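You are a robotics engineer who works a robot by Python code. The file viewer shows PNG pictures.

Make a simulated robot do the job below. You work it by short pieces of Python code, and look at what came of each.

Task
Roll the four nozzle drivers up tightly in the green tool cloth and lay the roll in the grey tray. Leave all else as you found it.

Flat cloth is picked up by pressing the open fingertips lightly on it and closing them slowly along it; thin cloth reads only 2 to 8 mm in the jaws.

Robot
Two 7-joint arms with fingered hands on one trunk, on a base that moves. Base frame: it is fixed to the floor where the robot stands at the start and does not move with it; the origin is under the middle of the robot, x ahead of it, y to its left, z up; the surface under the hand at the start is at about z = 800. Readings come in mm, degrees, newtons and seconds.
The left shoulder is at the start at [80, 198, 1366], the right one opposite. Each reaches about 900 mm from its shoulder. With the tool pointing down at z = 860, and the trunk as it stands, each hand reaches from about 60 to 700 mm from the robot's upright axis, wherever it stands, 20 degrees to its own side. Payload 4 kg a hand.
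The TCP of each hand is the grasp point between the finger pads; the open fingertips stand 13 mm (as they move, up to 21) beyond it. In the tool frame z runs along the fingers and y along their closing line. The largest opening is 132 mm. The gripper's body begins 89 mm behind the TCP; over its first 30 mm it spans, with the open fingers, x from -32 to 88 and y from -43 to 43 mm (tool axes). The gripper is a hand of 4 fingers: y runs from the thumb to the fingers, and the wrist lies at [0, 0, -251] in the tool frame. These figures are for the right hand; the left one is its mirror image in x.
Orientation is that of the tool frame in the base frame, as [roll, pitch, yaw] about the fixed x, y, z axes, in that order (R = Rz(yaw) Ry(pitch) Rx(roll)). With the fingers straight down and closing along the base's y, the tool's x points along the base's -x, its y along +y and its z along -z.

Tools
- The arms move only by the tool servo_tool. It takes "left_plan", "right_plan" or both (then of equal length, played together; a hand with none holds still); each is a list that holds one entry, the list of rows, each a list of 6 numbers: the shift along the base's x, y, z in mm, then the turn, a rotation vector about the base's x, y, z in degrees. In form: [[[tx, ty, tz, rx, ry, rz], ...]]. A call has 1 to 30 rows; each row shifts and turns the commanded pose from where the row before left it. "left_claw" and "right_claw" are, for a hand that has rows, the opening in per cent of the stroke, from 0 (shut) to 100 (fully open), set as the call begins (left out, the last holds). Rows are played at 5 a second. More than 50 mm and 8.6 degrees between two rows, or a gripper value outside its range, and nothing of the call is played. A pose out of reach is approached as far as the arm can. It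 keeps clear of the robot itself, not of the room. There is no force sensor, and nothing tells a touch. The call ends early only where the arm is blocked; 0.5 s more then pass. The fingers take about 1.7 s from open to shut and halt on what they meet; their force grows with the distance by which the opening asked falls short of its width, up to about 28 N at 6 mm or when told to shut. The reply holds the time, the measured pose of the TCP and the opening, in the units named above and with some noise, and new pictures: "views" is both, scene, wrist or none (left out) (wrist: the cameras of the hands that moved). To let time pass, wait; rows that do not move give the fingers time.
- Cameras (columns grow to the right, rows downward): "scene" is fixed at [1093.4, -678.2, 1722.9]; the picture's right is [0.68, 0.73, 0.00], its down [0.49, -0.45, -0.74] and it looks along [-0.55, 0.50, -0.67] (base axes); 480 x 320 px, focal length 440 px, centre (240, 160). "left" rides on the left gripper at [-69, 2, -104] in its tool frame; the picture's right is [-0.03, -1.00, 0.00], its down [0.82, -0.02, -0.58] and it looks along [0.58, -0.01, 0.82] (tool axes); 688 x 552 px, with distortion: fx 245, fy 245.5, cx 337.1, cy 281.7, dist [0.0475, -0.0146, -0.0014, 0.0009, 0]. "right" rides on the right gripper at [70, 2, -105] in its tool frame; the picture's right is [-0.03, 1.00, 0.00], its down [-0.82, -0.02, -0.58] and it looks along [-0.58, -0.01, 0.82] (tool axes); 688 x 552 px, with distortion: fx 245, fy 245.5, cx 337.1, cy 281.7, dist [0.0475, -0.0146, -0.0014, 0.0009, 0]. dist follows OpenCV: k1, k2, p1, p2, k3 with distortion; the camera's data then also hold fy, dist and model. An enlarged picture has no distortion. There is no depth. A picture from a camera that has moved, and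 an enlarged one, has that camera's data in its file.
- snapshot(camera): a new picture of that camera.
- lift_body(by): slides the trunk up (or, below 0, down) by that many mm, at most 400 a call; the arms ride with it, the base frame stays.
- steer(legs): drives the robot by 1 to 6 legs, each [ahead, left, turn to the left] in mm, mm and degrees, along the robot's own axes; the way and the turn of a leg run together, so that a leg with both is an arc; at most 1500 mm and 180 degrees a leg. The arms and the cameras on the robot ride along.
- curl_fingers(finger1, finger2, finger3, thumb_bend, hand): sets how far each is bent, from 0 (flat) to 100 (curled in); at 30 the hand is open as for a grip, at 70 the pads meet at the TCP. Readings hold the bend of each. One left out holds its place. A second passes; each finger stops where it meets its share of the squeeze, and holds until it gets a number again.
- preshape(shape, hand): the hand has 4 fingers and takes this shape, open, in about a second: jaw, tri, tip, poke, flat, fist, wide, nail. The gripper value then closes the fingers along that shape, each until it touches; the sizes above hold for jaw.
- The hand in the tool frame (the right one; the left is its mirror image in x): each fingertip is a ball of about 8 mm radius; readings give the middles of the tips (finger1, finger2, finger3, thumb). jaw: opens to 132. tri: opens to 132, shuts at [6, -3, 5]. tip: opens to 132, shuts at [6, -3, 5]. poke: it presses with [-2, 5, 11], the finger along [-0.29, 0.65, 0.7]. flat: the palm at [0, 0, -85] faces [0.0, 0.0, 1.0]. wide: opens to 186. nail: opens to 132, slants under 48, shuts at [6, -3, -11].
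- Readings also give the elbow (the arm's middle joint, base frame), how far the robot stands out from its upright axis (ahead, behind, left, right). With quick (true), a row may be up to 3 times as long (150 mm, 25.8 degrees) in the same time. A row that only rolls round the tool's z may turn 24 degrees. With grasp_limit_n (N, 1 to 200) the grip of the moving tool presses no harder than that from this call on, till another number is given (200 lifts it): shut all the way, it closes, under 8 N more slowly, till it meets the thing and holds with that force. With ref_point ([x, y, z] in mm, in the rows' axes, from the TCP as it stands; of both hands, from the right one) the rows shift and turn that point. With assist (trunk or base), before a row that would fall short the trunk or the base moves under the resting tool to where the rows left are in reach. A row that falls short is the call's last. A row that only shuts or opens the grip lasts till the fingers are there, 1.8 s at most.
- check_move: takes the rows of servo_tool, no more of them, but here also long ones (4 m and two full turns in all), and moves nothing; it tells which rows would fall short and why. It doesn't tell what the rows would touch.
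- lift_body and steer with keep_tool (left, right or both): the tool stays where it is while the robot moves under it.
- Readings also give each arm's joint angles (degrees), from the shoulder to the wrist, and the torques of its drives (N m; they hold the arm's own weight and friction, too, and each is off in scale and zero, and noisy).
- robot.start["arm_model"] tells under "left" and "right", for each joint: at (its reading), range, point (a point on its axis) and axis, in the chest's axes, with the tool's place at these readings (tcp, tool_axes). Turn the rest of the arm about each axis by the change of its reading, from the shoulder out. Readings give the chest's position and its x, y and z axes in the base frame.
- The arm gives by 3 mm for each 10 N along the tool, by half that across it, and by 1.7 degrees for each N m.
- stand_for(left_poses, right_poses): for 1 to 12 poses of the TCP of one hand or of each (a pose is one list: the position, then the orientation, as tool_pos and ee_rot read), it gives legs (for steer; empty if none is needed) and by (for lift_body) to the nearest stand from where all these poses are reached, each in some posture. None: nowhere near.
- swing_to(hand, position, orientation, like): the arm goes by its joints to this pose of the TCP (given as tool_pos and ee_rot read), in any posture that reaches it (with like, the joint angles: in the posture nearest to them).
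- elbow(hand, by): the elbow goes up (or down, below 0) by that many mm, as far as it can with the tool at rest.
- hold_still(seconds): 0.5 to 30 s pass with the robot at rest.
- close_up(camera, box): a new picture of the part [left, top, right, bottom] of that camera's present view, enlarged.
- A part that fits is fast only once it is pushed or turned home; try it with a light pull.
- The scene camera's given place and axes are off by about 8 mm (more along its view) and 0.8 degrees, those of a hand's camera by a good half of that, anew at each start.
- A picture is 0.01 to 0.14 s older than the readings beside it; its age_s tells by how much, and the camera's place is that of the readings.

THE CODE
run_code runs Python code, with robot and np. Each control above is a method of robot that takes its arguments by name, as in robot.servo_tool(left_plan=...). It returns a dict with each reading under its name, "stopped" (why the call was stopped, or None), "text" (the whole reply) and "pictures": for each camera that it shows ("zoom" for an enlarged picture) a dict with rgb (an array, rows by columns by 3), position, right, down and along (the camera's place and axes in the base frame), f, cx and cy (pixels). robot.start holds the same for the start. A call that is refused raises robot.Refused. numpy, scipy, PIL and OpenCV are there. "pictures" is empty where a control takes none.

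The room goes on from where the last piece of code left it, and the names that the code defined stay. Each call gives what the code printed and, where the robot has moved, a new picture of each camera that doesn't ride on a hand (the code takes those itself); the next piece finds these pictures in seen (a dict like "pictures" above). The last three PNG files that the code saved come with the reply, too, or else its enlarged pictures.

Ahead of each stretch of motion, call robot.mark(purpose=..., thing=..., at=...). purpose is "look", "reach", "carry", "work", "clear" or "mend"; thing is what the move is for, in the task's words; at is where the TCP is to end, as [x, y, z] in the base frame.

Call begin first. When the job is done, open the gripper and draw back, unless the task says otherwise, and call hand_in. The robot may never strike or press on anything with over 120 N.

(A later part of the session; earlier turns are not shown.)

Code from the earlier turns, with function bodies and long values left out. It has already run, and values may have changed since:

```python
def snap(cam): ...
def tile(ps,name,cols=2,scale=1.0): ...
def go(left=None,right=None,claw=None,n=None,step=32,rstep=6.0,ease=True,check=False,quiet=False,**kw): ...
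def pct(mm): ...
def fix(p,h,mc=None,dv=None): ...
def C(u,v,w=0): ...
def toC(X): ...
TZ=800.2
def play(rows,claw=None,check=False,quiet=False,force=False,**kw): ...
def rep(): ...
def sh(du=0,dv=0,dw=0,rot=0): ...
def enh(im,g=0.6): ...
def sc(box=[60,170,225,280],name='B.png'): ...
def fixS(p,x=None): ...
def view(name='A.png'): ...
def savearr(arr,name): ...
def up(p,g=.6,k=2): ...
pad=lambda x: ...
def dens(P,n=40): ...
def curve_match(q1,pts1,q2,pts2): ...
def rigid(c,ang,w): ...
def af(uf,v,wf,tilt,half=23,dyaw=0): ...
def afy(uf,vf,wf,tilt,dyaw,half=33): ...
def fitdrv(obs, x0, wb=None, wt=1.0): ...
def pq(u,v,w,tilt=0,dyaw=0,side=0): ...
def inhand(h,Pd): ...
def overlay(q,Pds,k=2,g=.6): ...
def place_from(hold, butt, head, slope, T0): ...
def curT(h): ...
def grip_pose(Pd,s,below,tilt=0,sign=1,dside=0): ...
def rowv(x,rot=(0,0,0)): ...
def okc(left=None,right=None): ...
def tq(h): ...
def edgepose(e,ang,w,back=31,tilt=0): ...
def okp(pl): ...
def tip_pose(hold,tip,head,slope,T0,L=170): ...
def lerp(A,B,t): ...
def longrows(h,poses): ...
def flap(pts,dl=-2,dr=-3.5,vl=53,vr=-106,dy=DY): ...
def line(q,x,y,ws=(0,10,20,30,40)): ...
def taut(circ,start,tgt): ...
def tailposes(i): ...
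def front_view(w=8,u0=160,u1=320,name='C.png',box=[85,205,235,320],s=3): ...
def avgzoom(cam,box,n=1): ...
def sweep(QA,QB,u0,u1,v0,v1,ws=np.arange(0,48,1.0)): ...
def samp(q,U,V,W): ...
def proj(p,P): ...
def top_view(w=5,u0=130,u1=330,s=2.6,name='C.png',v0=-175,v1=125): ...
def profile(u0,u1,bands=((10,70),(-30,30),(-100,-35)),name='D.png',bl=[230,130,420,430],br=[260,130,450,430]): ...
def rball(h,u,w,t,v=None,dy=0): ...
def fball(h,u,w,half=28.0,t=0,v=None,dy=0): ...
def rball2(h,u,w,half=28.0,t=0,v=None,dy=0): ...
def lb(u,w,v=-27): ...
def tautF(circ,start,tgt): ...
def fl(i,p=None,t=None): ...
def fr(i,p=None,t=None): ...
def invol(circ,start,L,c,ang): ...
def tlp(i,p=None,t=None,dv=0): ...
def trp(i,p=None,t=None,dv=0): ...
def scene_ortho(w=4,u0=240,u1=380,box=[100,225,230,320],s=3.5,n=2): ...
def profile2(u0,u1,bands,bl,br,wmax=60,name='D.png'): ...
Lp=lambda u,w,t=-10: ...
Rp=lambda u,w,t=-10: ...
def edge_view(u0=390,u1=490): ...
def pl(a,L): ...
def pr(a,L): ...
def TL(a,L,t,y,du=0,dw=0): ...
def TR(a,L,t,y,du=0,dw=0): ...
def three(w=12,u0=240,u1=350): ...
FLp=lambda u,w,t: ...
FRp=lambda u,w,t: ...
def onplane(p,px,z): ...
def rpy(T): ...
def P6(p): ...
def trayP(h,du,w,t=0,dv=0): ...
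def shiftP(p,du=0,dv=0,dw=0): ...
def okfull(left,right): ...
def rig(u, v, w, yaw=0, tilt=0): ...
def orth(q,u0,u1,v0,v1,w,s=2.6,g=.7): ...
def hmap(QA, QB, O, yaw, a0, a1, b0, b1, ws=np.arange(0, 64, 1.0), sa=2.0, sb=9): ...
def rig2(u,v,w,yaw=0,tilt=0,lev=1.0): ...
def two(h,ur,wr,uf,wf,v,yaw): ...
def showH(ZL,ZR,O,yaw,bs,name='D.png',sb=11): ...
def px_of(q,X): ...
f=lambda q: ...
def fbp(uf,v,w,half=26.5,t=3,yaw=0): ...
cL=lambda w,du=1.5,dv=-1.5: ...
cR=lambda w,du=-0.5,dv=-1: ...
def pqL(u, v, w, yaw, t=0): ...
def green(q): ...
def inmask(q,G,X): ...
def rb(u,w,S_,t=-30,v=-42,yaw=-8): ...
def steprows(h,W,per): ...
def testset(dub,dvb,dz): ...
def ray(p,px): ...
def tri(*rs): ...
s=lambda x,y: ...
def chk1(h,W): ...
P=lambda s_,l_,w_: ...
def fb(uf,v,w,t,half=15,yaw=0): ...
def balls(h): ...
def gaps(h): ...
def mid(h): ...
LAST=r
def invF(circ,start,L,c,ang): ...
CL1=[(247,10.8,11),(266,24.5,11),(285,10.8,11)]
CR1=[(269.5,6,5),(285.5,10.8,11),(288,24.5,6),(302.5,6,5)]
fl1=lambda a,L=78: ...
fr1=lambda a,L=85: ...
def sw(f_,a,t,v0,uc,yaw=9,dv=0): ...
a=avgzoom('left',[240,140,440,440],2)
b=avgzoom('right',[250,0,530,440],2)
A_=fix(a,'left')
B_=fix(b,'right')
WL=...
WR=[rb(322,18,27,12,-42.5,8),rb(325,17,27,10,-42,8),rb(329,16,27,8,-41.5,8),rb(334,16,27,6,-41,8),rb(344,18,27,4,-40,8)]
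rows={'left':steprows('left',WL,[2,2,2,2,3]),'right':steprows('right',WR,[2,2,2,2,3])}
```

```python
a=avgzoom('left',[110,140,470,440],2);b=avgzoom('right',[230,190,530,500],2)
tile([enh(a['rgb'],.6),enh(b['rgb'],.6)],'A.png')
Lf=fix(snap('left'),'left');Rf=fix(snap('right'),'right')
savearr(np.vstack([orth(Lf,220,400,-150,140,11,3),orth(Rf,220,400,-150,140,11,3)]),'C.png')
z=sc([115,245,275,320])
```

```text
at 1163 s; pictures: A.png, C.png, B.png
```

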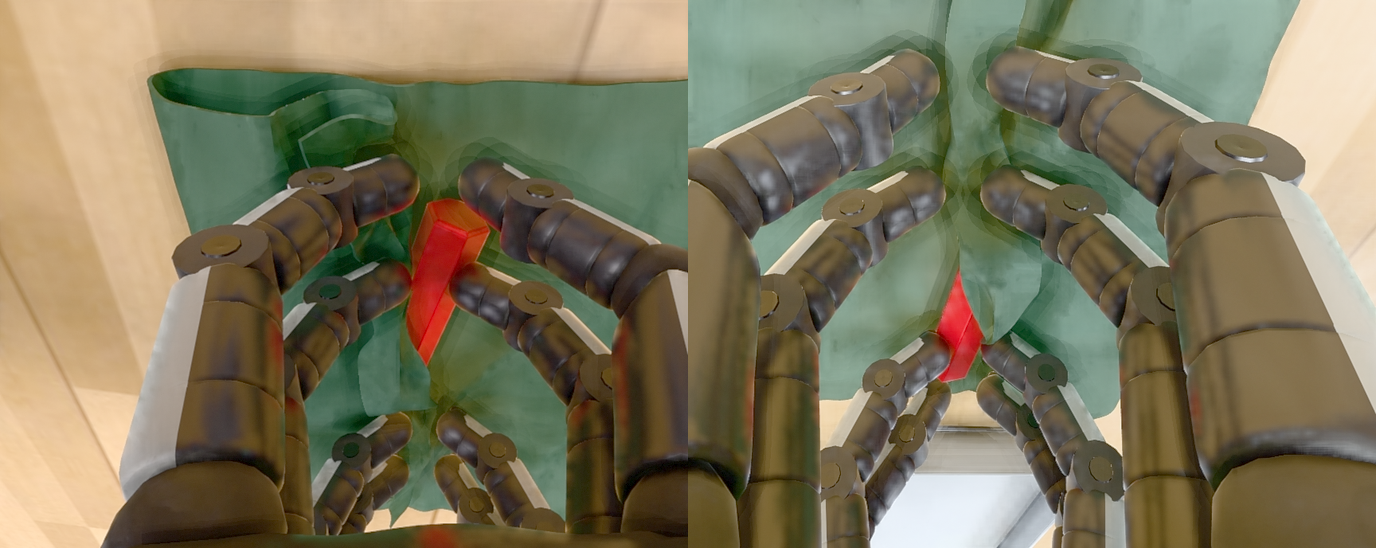

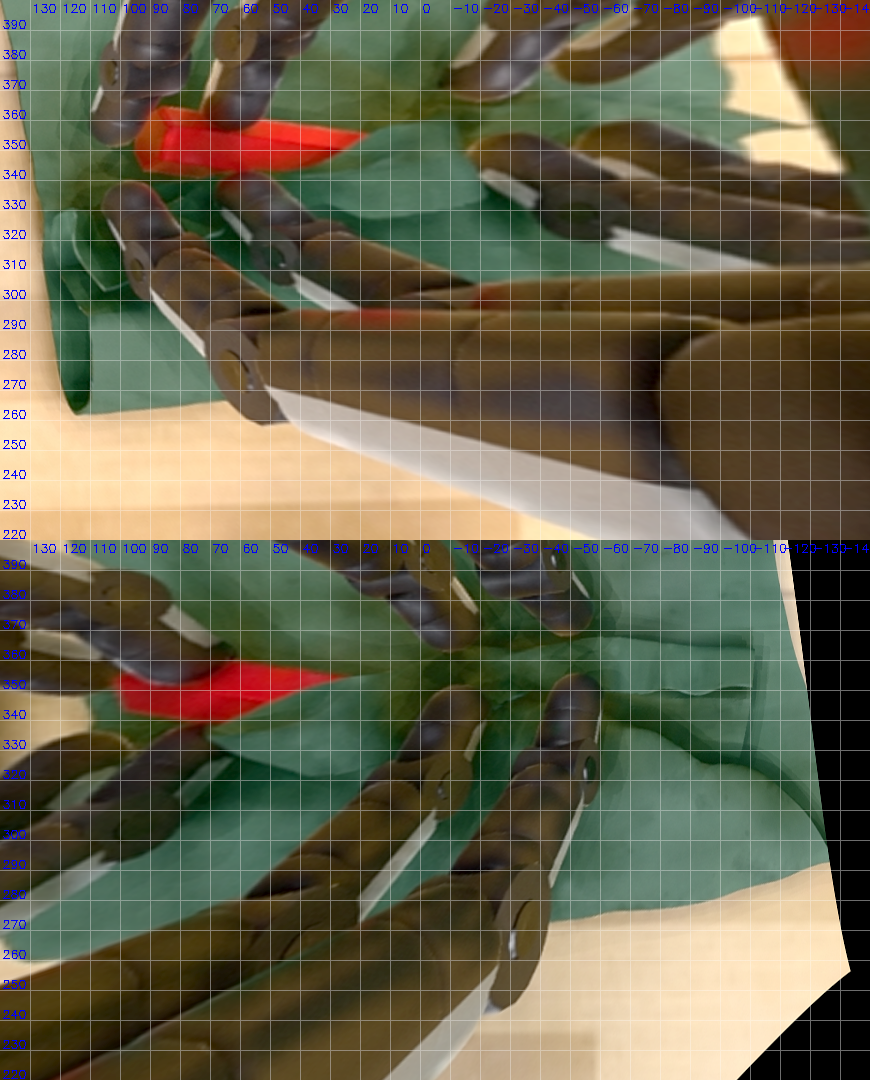

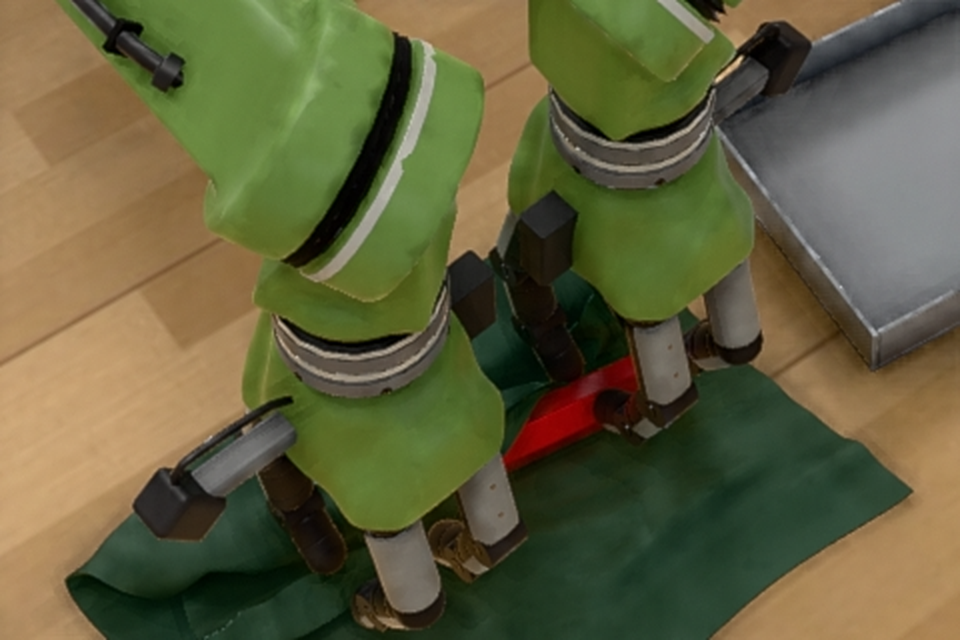

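```python
robot.mark(purpose='mend',thing='red nozzle driver',at=[float(x) for x in C(345,95,95)])
r=play({'left':[sh(1,0,-1)]+[sh()]*4},claw={'left':pct(29)},quiet=True)
print(gaps('left'))
r=go(left=[pq(344,86,40,2,8),pq(345,100,90,0,6)],right=[pq(362,-42,40,2,8),pq(355,-80,90,0,6)],claw={'right':pct(29)},quiet=True,step=20)
rep()
view()
Lf=fix(snap('left'),'left');Rf=fix(snap('right'),'right')
savearr(np.vstack([orth(Lf,230,420,-150,150,15,2.9),orth(Rf,230,420,-150,150,15,2.9)]),'C.png')
z=sc([115,235,275,320])
```

```text
[25.4, 29.3]
left tcp [343.6 100.   94.2] cmd [345.  100.   95.2] open 27.3 tips [[324.0, 79.0, 89.0], [320.0, 116.0, 89.0], [363.0, 121.0, 88.0], [368.0, 85.0, 89.0]] tq [13.0, 12.1, 5.6]
right tcp [356.6 -78.8  94.7] cmd [355.  -80.   95.2] open 29.4 tips [[332.0, -63.0, 90.0], [335.0, -99.0, 90.0], [381.0, -95.0, 90.0], [376.0, -59.0, 90.0]] tq [9.49, 12.07, 5.01]
at 1167 s; pictures: scene, A.png, C.png, B.png
```

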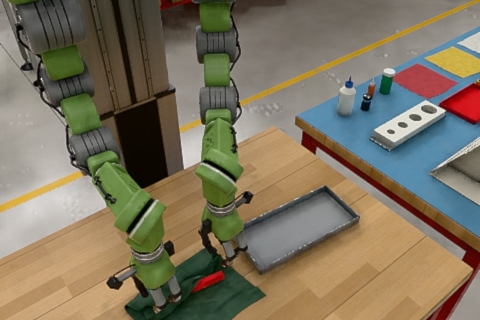

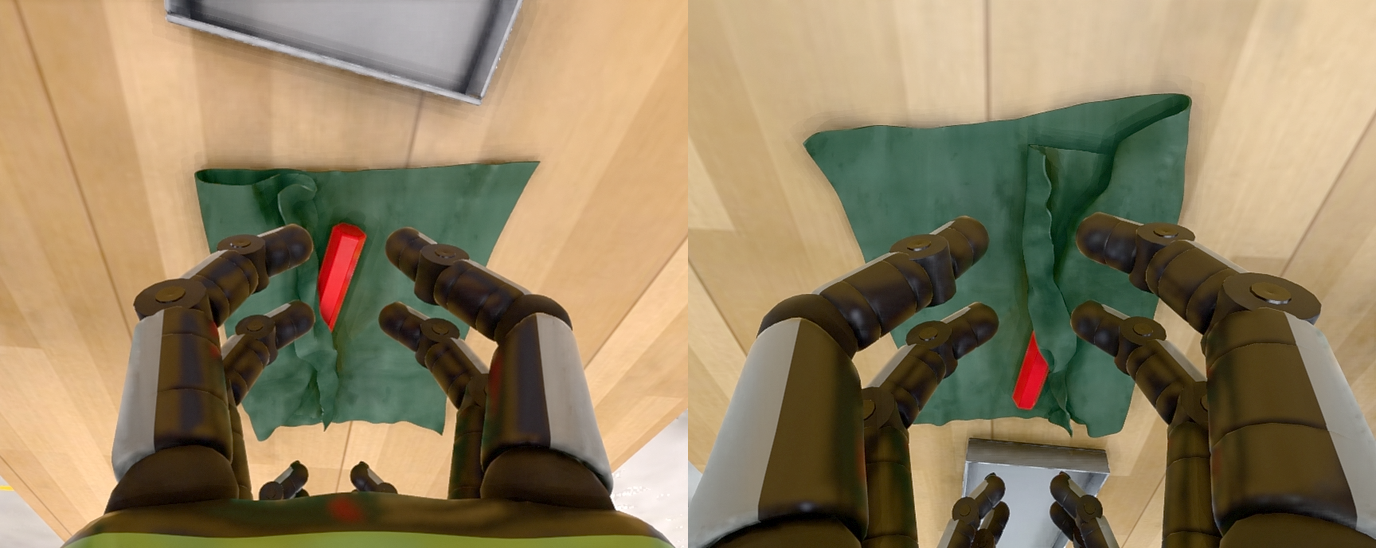

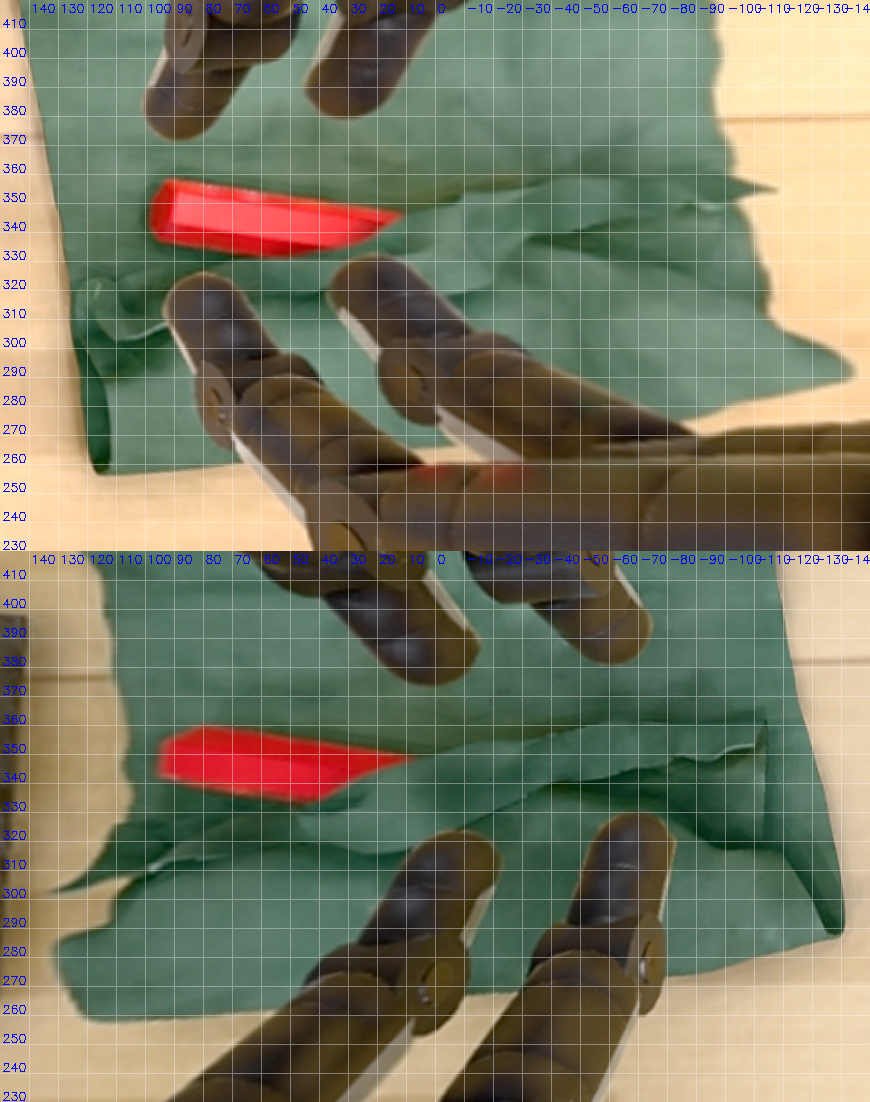

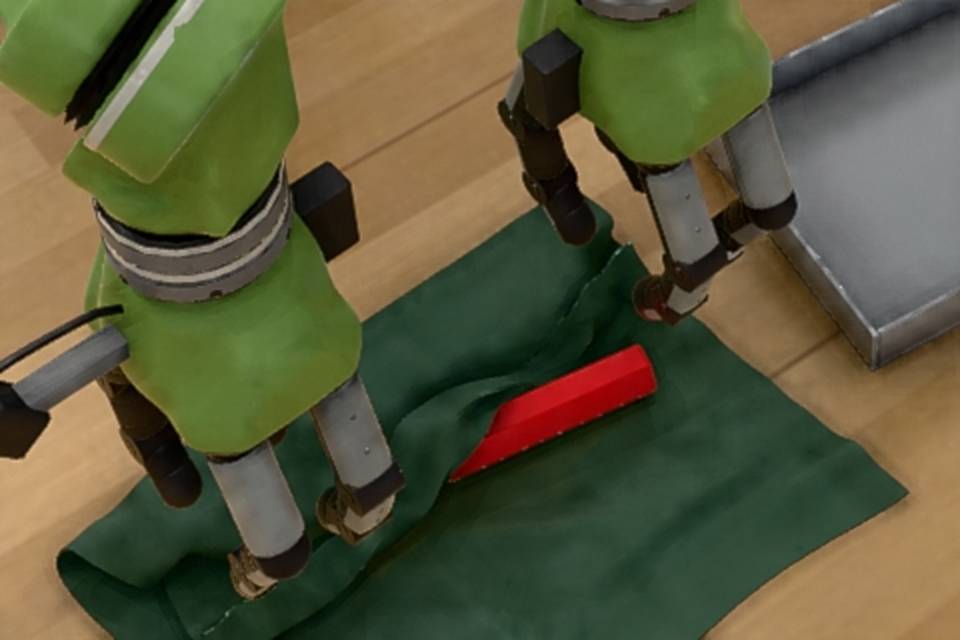

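```python
ZL=fix(avgzoom('left',[170,150,400,450],3),'left');ZR=fix(avgzoom('right',[290,80,520,450],3),'right')
showH(ZL,ZR,(305,0),3,[100,80,60,40,20,0,-30,-60,-85],sb=9)
tile([enh(ZL['rgb'],.6),enh(ZR['rgb'],.6)],'A.png')
```

```text
at 1167 s; pictures: D.png, A.png
```

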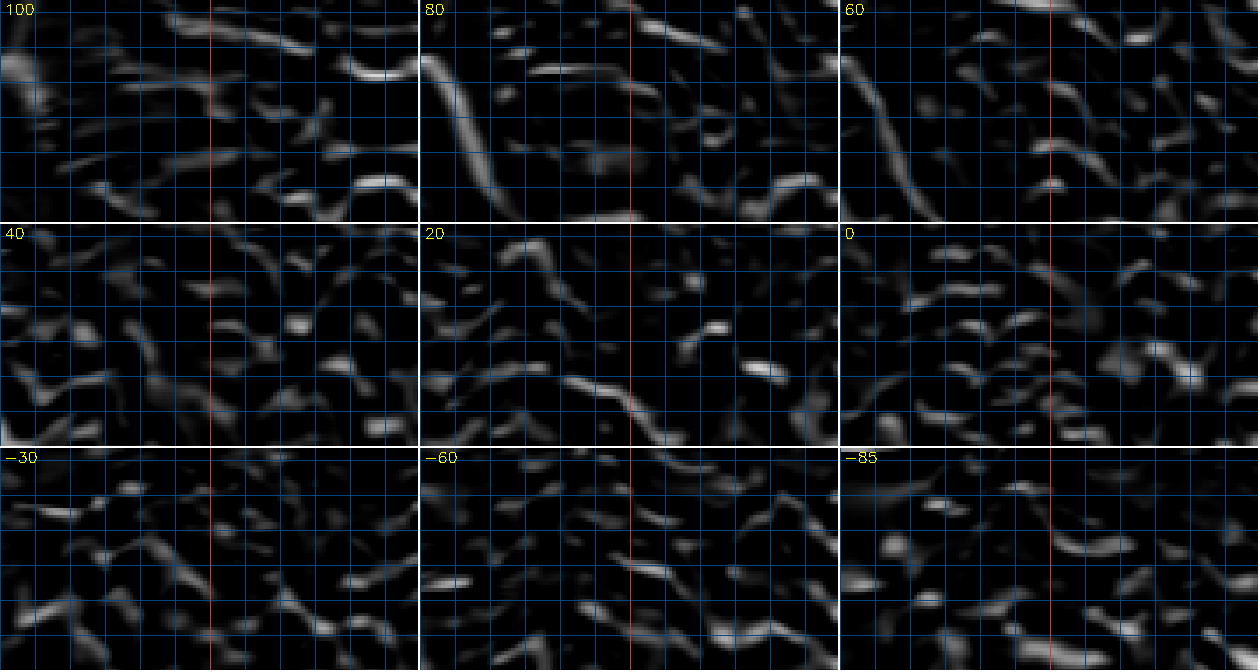

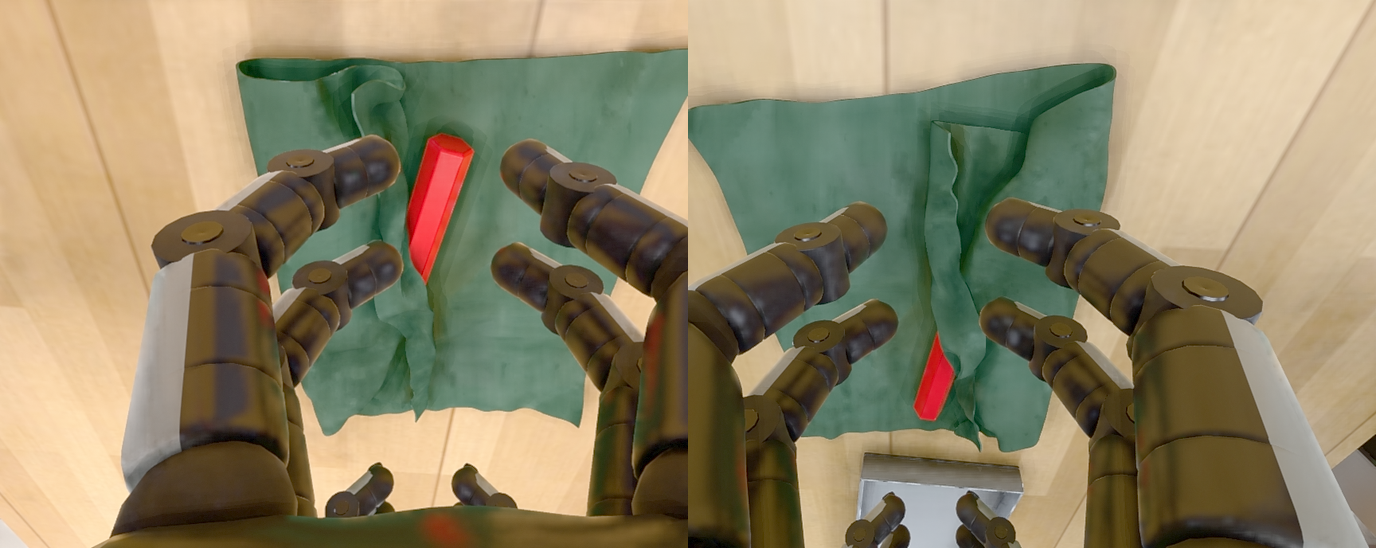

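```python
a=avgzoom('left',[250,160,350,260],3);b=avgzoom('right',[330,380,410,450],3);c=avgzoom('scene',[195,250,235,290],3);d_=avgzoom('right',[320,130,450,300],3)
tile([enh(a['rgb'],.6),enh(b['rgb'],.6),enh(c['rgb'],.5)[:552,:688],enh(d_['rgb'],.6)],'A.png')
A_=fix(a,'left');B_=fix(b,'right');C_=fixS(c);D_=fix(d_,'right')
print([q['rgb'].shape for q in (a,b,c,d_)])
```

```text
[(548, 688, 3), (548, 688, 3), (320, 480, 3), (548, 688, 3)]
at 1167 s; pictures: A.png
```

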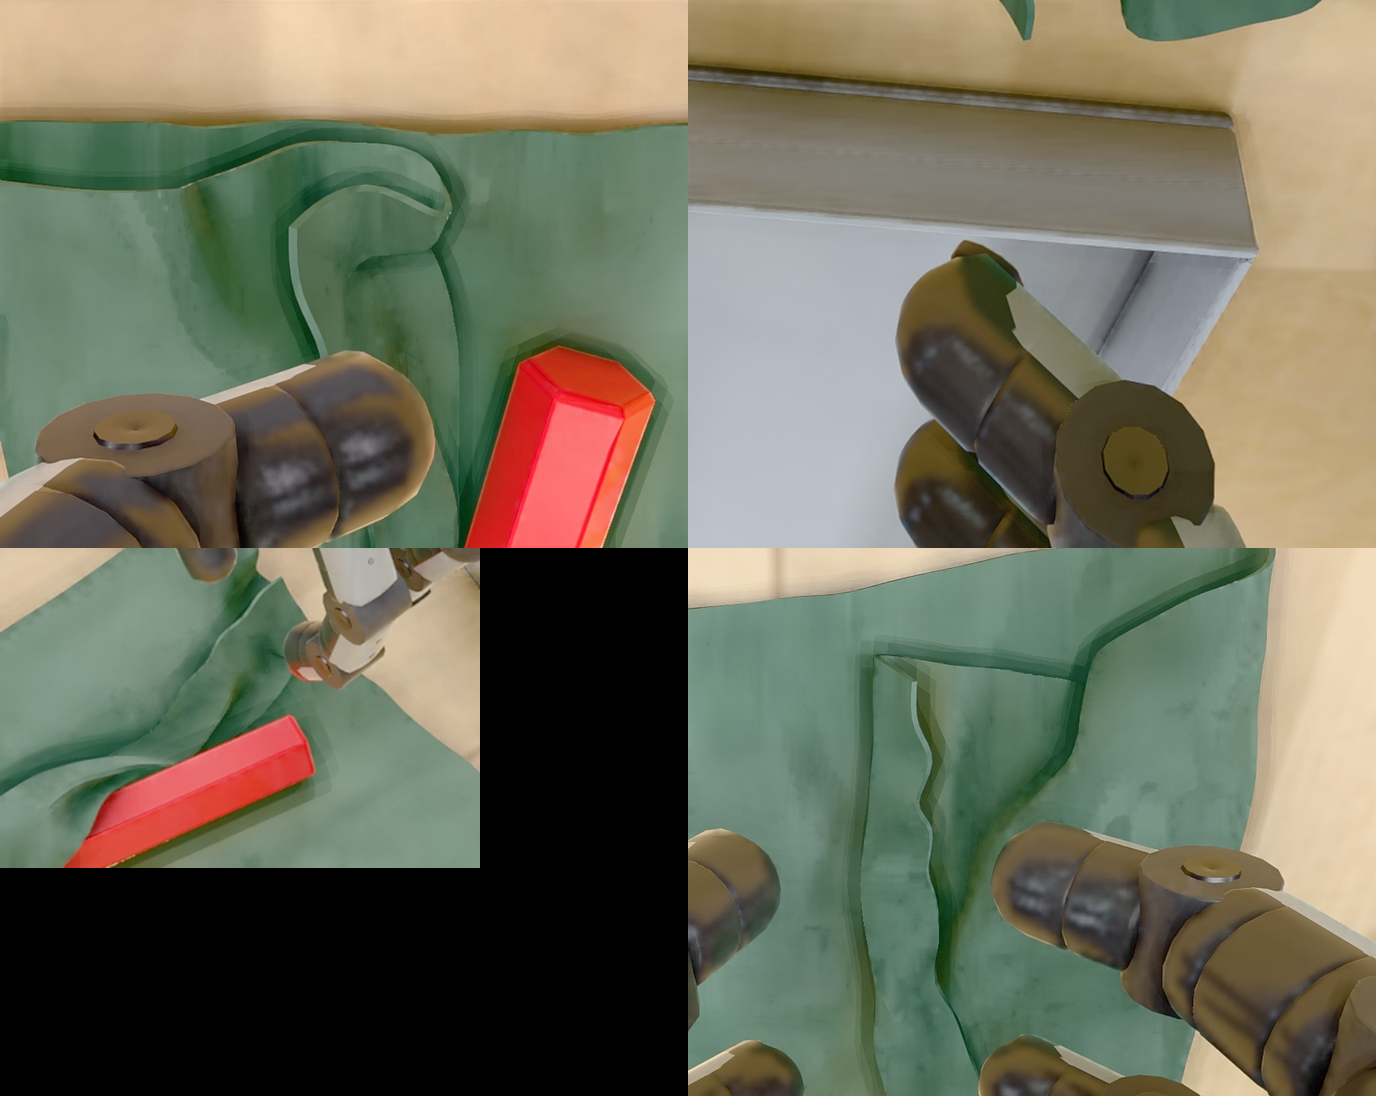

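```python
print('L corner',tri(ray(A_,(293,228)),ray(B_,(340,39)),ray(C_,(278,32))))
for px in ((293,228),(292,280),(322,352),(447,215),(440,255),(460,330),(462,500),(185,186)):
    print(px,[np.round(toC(onplane(A_,px,TZ+w))[:2],0).tolist() for w in (3,12,22,32)])
for px in ((278,32),(250,62),(220,88),(205,115),(170,150),(140,190)):
    print('S',px,[np.round(toC(onplane(C_,px,TZ+w))[:2],0).tolist() for w in (12,22,32)])
for px in ((227,134),(243,210),(233,255),(242,320),(250,430),(188,108),(173,350),(187,480)):
    print('R',px,[np.round(toC(onplane(D_,px,TZ+w))[:2],0).tolist() for w in (3,10,17,24)])
e=fix(avgzoom('left',[285,340,365,410],3),'left');savearr(enh(e['rgb'],.6),'A.png');E_=e
```

```text
L corner (array([305.2, 114.3,  27.6]), 0.7)
(293, 228) [[302.0, 107.0], [303.0, 110.0], [305.0, 113.0], [306.0, 116.0]]
(292, 280) [[302.0, 99.0], [303.0, 102.0], [305.0, 106.0], [306.0, 109.0]]
(322, 352) [[307.0, 88.0], [308.0, 91.0], [309.0, 96.0], [310.0, 100.0]]
(447, 215) [[325.0, 112.0], [325.0, 114.0], [325.0, 117.0], [325.0, 121.0]]
(440, 255) [[324.0, 105.0], [324.0, 109.0], [325.0, 112.0], [325.0, 115.0]]
(460, 330) [[328.0, 94.0], [328.0, 98.0], [328.0, 102.0], [329.0, 106.0]]
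(462, 500) [[331.0, 64.0], [331.0, 69.0], [331.0, 75.0], [331.0, 80.0]]
(185, 186) [[286.0, 111.0], [288.0, 113.0], [290.0, 117.0], [293.0, 120.0]]
S (278, 32) [[295.0, 120.0], [301.0, 116.0], [307.0, 112.0]]
S (250, 62) [[299.0, 106.0], [305.0, 103.0], [312.0, 99.0]]
S (220, 88) [[301.0, 93.0], [308.0, 90.0], [314.0, 86.0]]
S (205, 115) [[307.0, 84.0], [313.0, 80.0], [320.0, 77.0]]
S (170, 150) [[311.0, 68.0], [318.0, 65.0], [324.0, 61.0]]
S (140, 190) [[318.0, 53.0], [324.0, 50.0], [330.0, 46.0]]
R (227, 134) [[352.0, -107.0], [352.0, -109.0], [353.0, -110.0], [353.0, -111.0]]
R (243, 210) [[347.0, -91.0], [347.0, -93.0], [348.0, -95.0], [348.0, -97.0]]
R (233, 255) [[348.0, -80.0], [348.0, -83.0], [349.0, -85.0], [349.0, -87.0]]
R (242, 320) [[344.0, -64.0], [344.0, -67.0], [345.0, -70.0], [346.0, -73.0]]
R (250, 430) [[338.0, -32.0], [339.0, -36.0], [339.0, -40.0], [340.0, -44.0]]
R (188, 108) [[361.0, -112.0], [361.0, -113.0], [361.0, -114.0], [361.0, -115.0]]
R (173, 350) [[360.0, -54.0], [361.0, -57.0], [361.0, -61.0], [361.0, -64.0]]
R (187, 480) [[354.0, -14.0], [354.0, -18.0], [354.0, -23.0], [355.0, -28.0]]
at 1167 s; pictures: A.png
```

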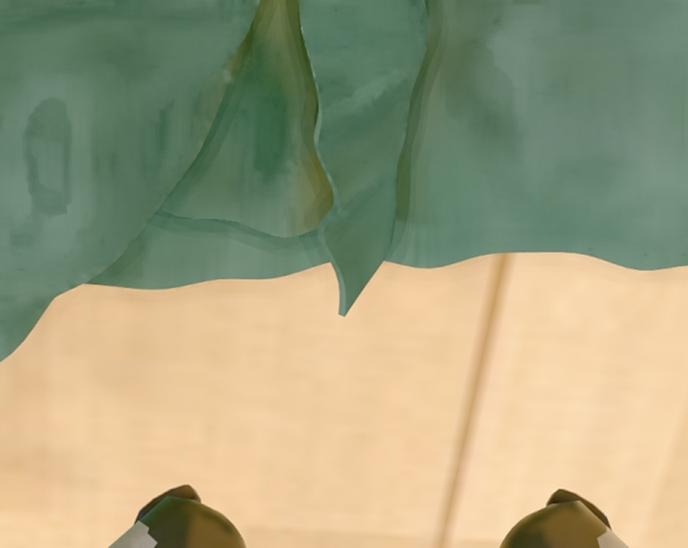

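```python
print('R corner',tri(ray(D_,(227,134)),ray(E_,(341,315))))
print('R fold end',tri(ray(D_,(188,108)),ray(E_,(345,232))))
print('R edge',tri(ray(D_,(243,210)),ray(E_,(319,232))),tri(ray(D_,(233,255)),ray(E_,(334,195))),tri(ray(D_,(242,290)),ray(E_,(315,140))))
print('L edge',tri(ray(A_,(322,352)),ray(C_,(220,88))),tri(ray(A_,(292,280)),ray(C_,(250,62))))
```

```text
R corner (array([ 353.6, -110.6,   20.7]), 0.5)
R fold end (array([ 357.7, -112.3,    3.8]), 3.4)
R edge (array([348.3, -94.8,  16.8]), 0.5) (array([349.5, -84.8,  17. ]), 0.6) (array([345.8, -75.7,  13.9]), 0.2)
L edge (array([306.9,  92.3,  17.2]), 2.2) (array([303.8, 104.1,  18.8]), 0.6)
at 1167 s; pictures: none, as the robot has not moved
```

```python
robot.mark(purpose='mend',thing='hem of the green tool cloth',at=[float(x) for x in C(310,127,24)])
r=go(left=[pq(322,120,62,0,8),pq(310,126.5,40,0,8)],right=[pq(355,-102,60,0,8),pq(355,-111,34,0,8)],claw={'left':pct(24),'right':pct(24)},quiet=True,step=20)
rep()
a=avgzoom('left',[250,200,440,400],2);b=avgzoom('right',[250,200,440,400],2)
tile([enh(a['rgb'],.6),enh(b['rgb'],.6)],'A.png')
```

```text
left tcp [310.1 127.2  45.6] cmd [310.  126.5  45.2] open 23.4 tips [[292.0, 107.0, 41.0], [287.0, 143.0, 40.0], [332.0, 112.0, 41.0], [327.0, 148.0, 41.0]] tq [9.84, 11.68, 5.78]
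right tcp [ 357.7 -109.5   39.5] cmd [ 355.  -111.    39.2] open 24.0 tips [[341.0, -131.0, 35.0], [335.0, -95.0, 34.0], [375.0, -89.0, 35.0], [379.0, -125.0, 34.0]] tq [8.4, 11.76, 5.52]
at 1169 s; pictures: scene, A.png
```

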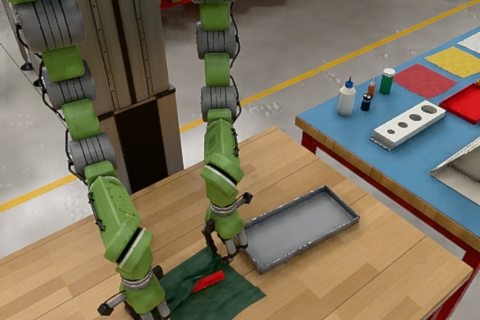

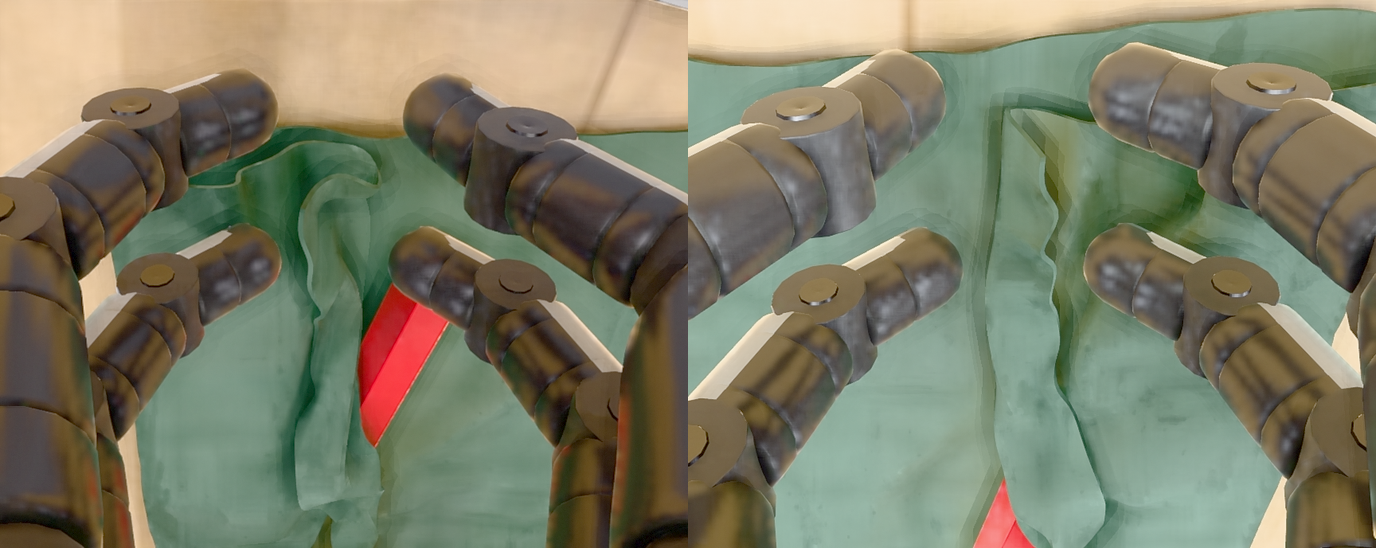

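```python
r=go(left=[pq(309.5,124.5,17.5,0,8)],right=[pq(355,-111,11.3,0,8)],quiet=True,step=10)
r=play({'left':[sh()]*6,'right':[sh()]*6},claw={'left':0,'right':0},quiet=True,grasp_limit_n=14)
rep();print(gaps('left'),gaps('right'))
a=avgzoom('left',[250,200,440,400],2);b=avgzoom('right',[250,200,440,400],2)
tile([enh(a['rgb'],.6),enh(b['rgb'],.6)],'A.png')
```

```text
left tcp [309.6 125.1  23.2] cmd [309.5 124.5  22.7] open 0.0 tips [[305.0, 107.0, 16.0], [301.0, 142.0, 16.0], [311.0, 144.0, 17.0], [321.0, 108.0, 16.0]] tq [9.89, 11.33, 5.46]
right tcp [ 356.8 -109.4   16.9] cmd [ 355.  -111.    16.5] open 0.1 tips [[352.0, -128.0, 10.0], [346.0, -93.0, 10.0], [361.0, -127.0, 11.0], [360.0, -91.0, 10.0]] tq [7.85, 9.6, 4.73]
[-0.3, -5.7] [-6.2, -1.2]
at 1174 s; pictures: scene, A.png
```

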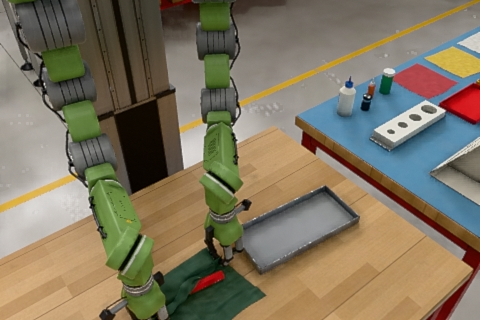

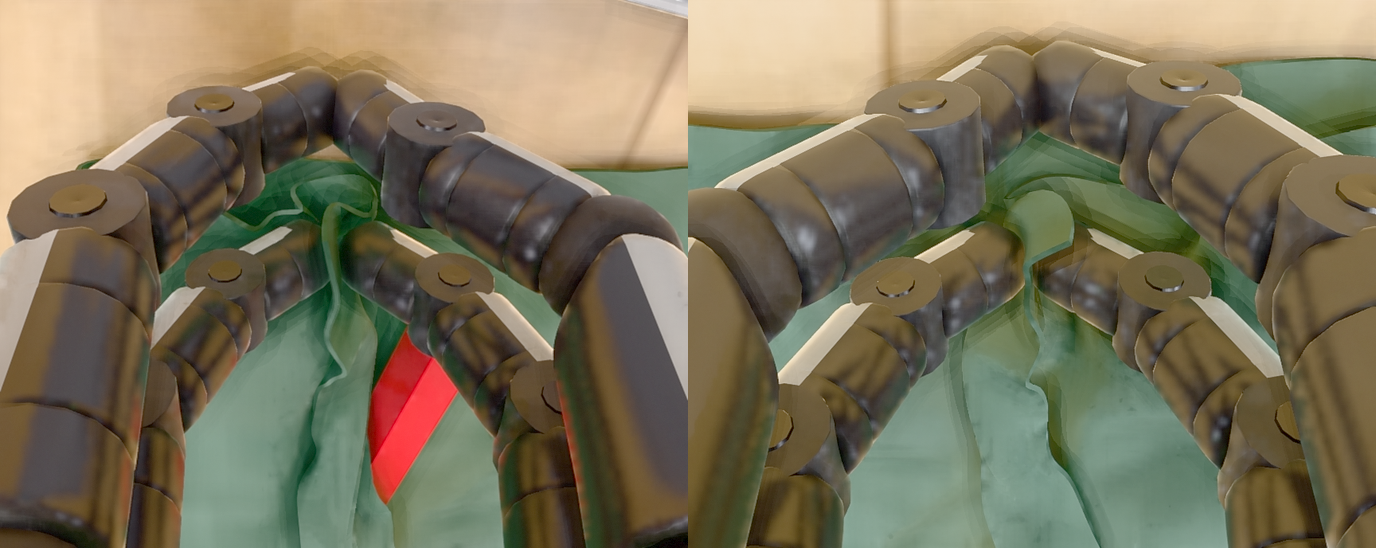

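```python
print(LAST['right_joint angles'])
WL=[pq(309,124.5,50,0,8),pq(285,122,85,0,8),pq(240,118,88,0,7)]
WR=[pq(353,-111,45,0,8),pq(315,-114,80,0,8),pq(262,-118,84,0,7)]
r=go(left=WL,right=WR,quiet=True,step=18)
rep();print(gaps('left'),gaps('right'),LAST['right_joint angles'])
view();sc([115,225,275,320])
```

```text
[10.7, -8.4, 35.6, 70.7, 138.8, 121.0, -59.1]
left tcp [238.7 117.1  93.9] cmd [240.  118.   93.2] open 0.0 tips [[234.0, 99.0, 87.0], [230.0, 134.0, 87.0], [240.0, 136.0, 88.0], [249.0, 100.0, 86.0]] tq [8.36, 10.96, 5.07]
right tcp [ 264.2 -114.3   89.5] cmd [ 262.  -118.    89.2] open 0.1 tips [[253.0, -98.0, 83.0], [259.0, -133.0, 82.0], [269.0, -132.0, 84.0], [268.0, -96.0, 83.0]] tq [5.18, 10.48, 4.84]
[-0.3, -5.7] [-6.2, -1.2] [14.3, -32.9, 53.3, 88.5, 126.1, 139.8, -74.1]
at 1181 s; pictures: scene, A.png, B.png
```

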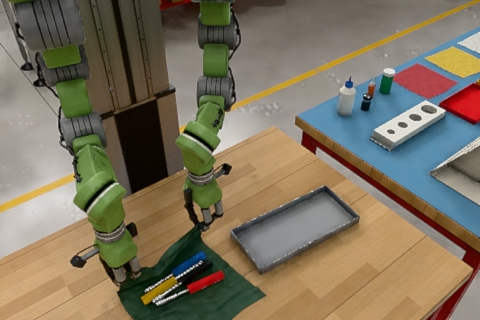

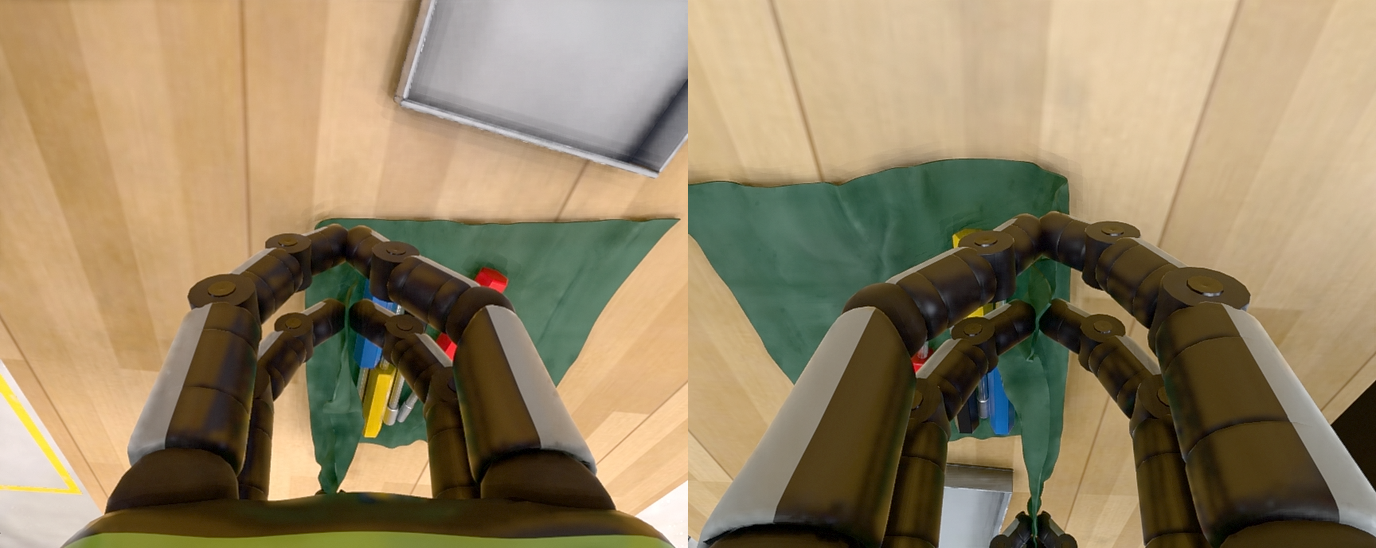

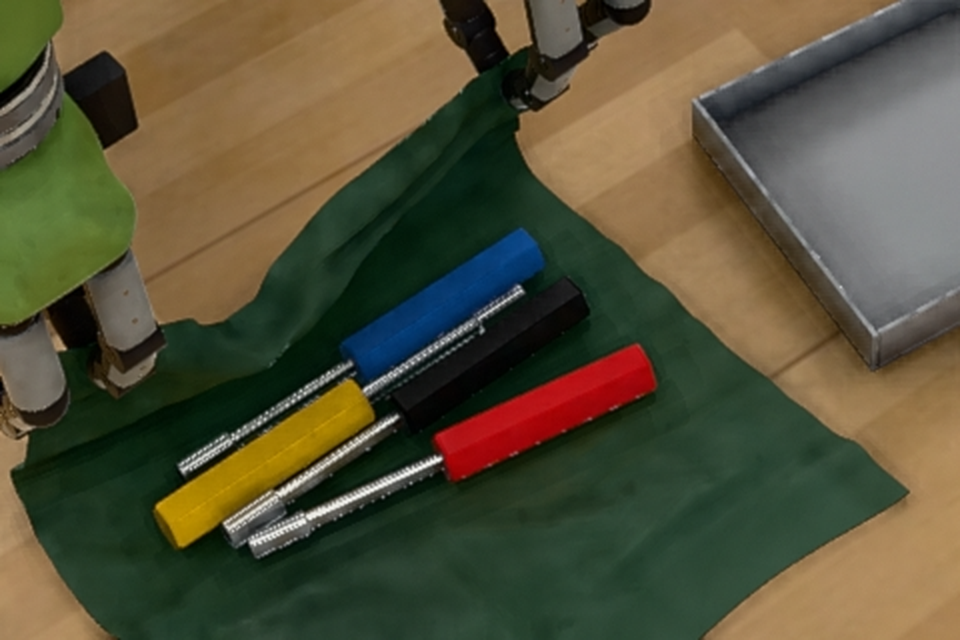

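```python
zs=fixS(avgzoom('scene',[130,240,235,315],3))
savearr(np.vstack([orth(zs,250,375,-125,125,10,4),orth(zs,250,375,-125,125,20,4)]),'D.png')
a=avgzoom('left',[330,230,480,420],2);b=avgzoom('right',[240,200,370,420],2)
tile([enh(a['rgb'],.7),enh(b['rgb'],.7)],'A.png')
```

```text
at 1187 s; pictures: D.png, A.png
```

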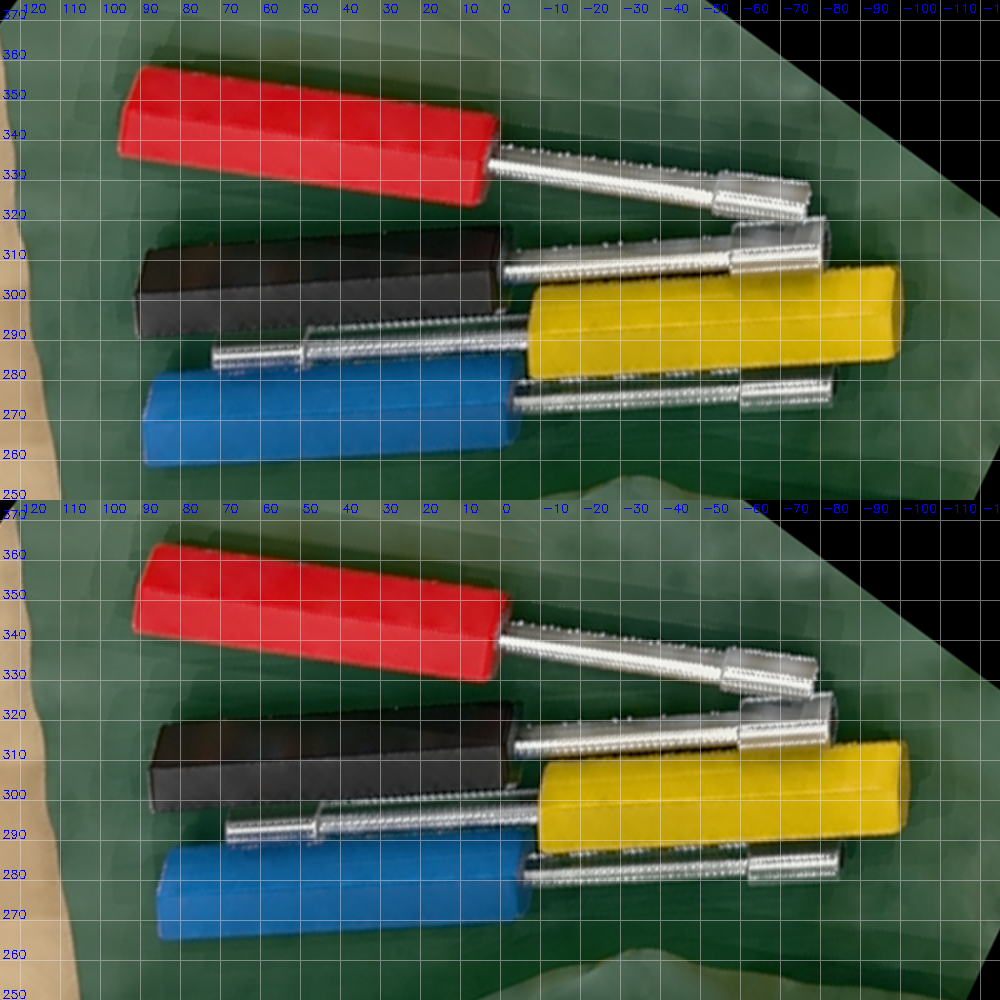

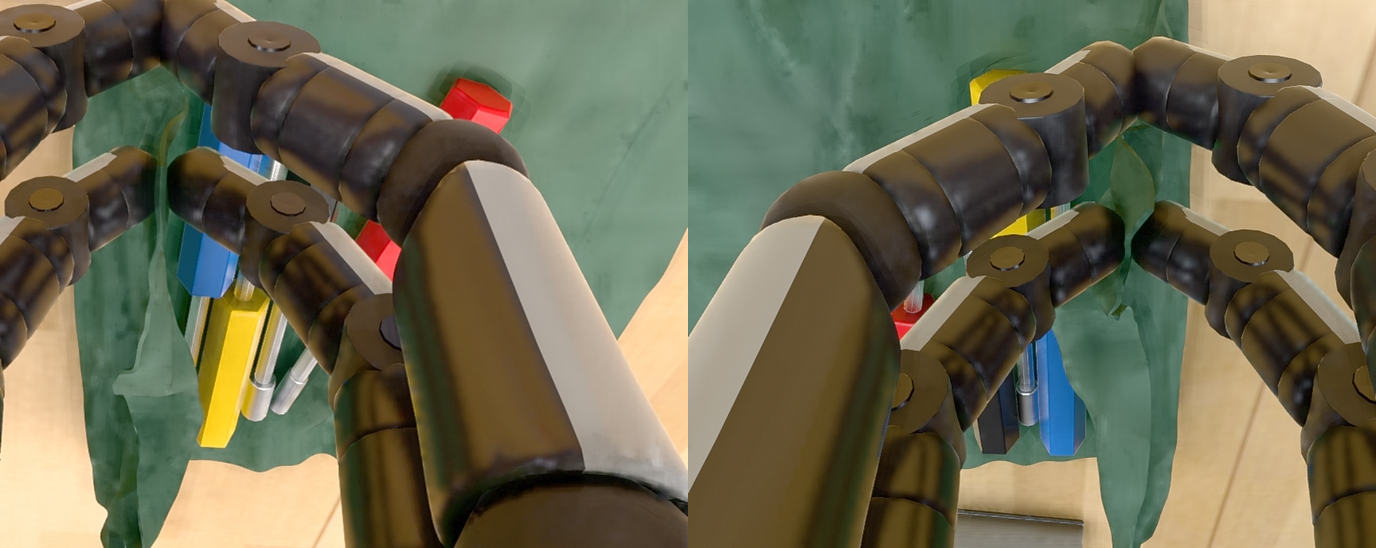

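```python
r=go(left=[pq(205,115,55,0,6),pq(178,113,13,0,5)],right=[pq(252,-118,70,0,7),pq(243,-118,55,0,7)],quiet=True,step=18)
r=play({'left':[sh(),sh(),sh(),sh(0,0,4)]},claw={'left':pct(26)},quiet=True)
print(gaps('left'))
robot.mark(purpose='reach',thing='red nozzle driver',at=[float(x) for x in C(346,67,16)])
r=go(left=[pq(182,112,50,0,4),pq(270,88,72,0,-2),pq(346.5,67,42,0,-7.5)],quiet=True,step=26)
rep();print(LAST['right_joint angles'])
Lf=fix(avgzoom('left',[200,130,480,420],2),'left')
savearr(orth(Lf,250,385,-110,125,10,4),'C.png');savearr(enh(Lf['rgb'],.7),'A.png');sc([115,215,275,320])
```

```text
[25.9, 26.0]
left tcp [345.3  66.2  45.8] cmd [346.5  67.   47.2] open 26.2 tips [[322.0, 51.0, 42.0], [327.0, 87.0, 41.0], [364.0, 45.0, 41.0], [369.0, 81.0, 40.0]] tq [13.27, 11.76, 5.25]
right tcp [ 243.7 -114.9   58.8] cmd [ 243.  -118.    60.2] open 0.1 tips [[234.0, -98.0, 52.0], [238.0, -133.0, 52.0], [248.0, -132.0, 53.0], [247.0, -96.0, 52.0]] tq [3.54, 9.88, 4.78]
[15.2, -34.3, 47.2, 92.0, 131.4, 132.2, -69.7]
at 1200 s; pictures: scene, C.png, A.png, B.png
```

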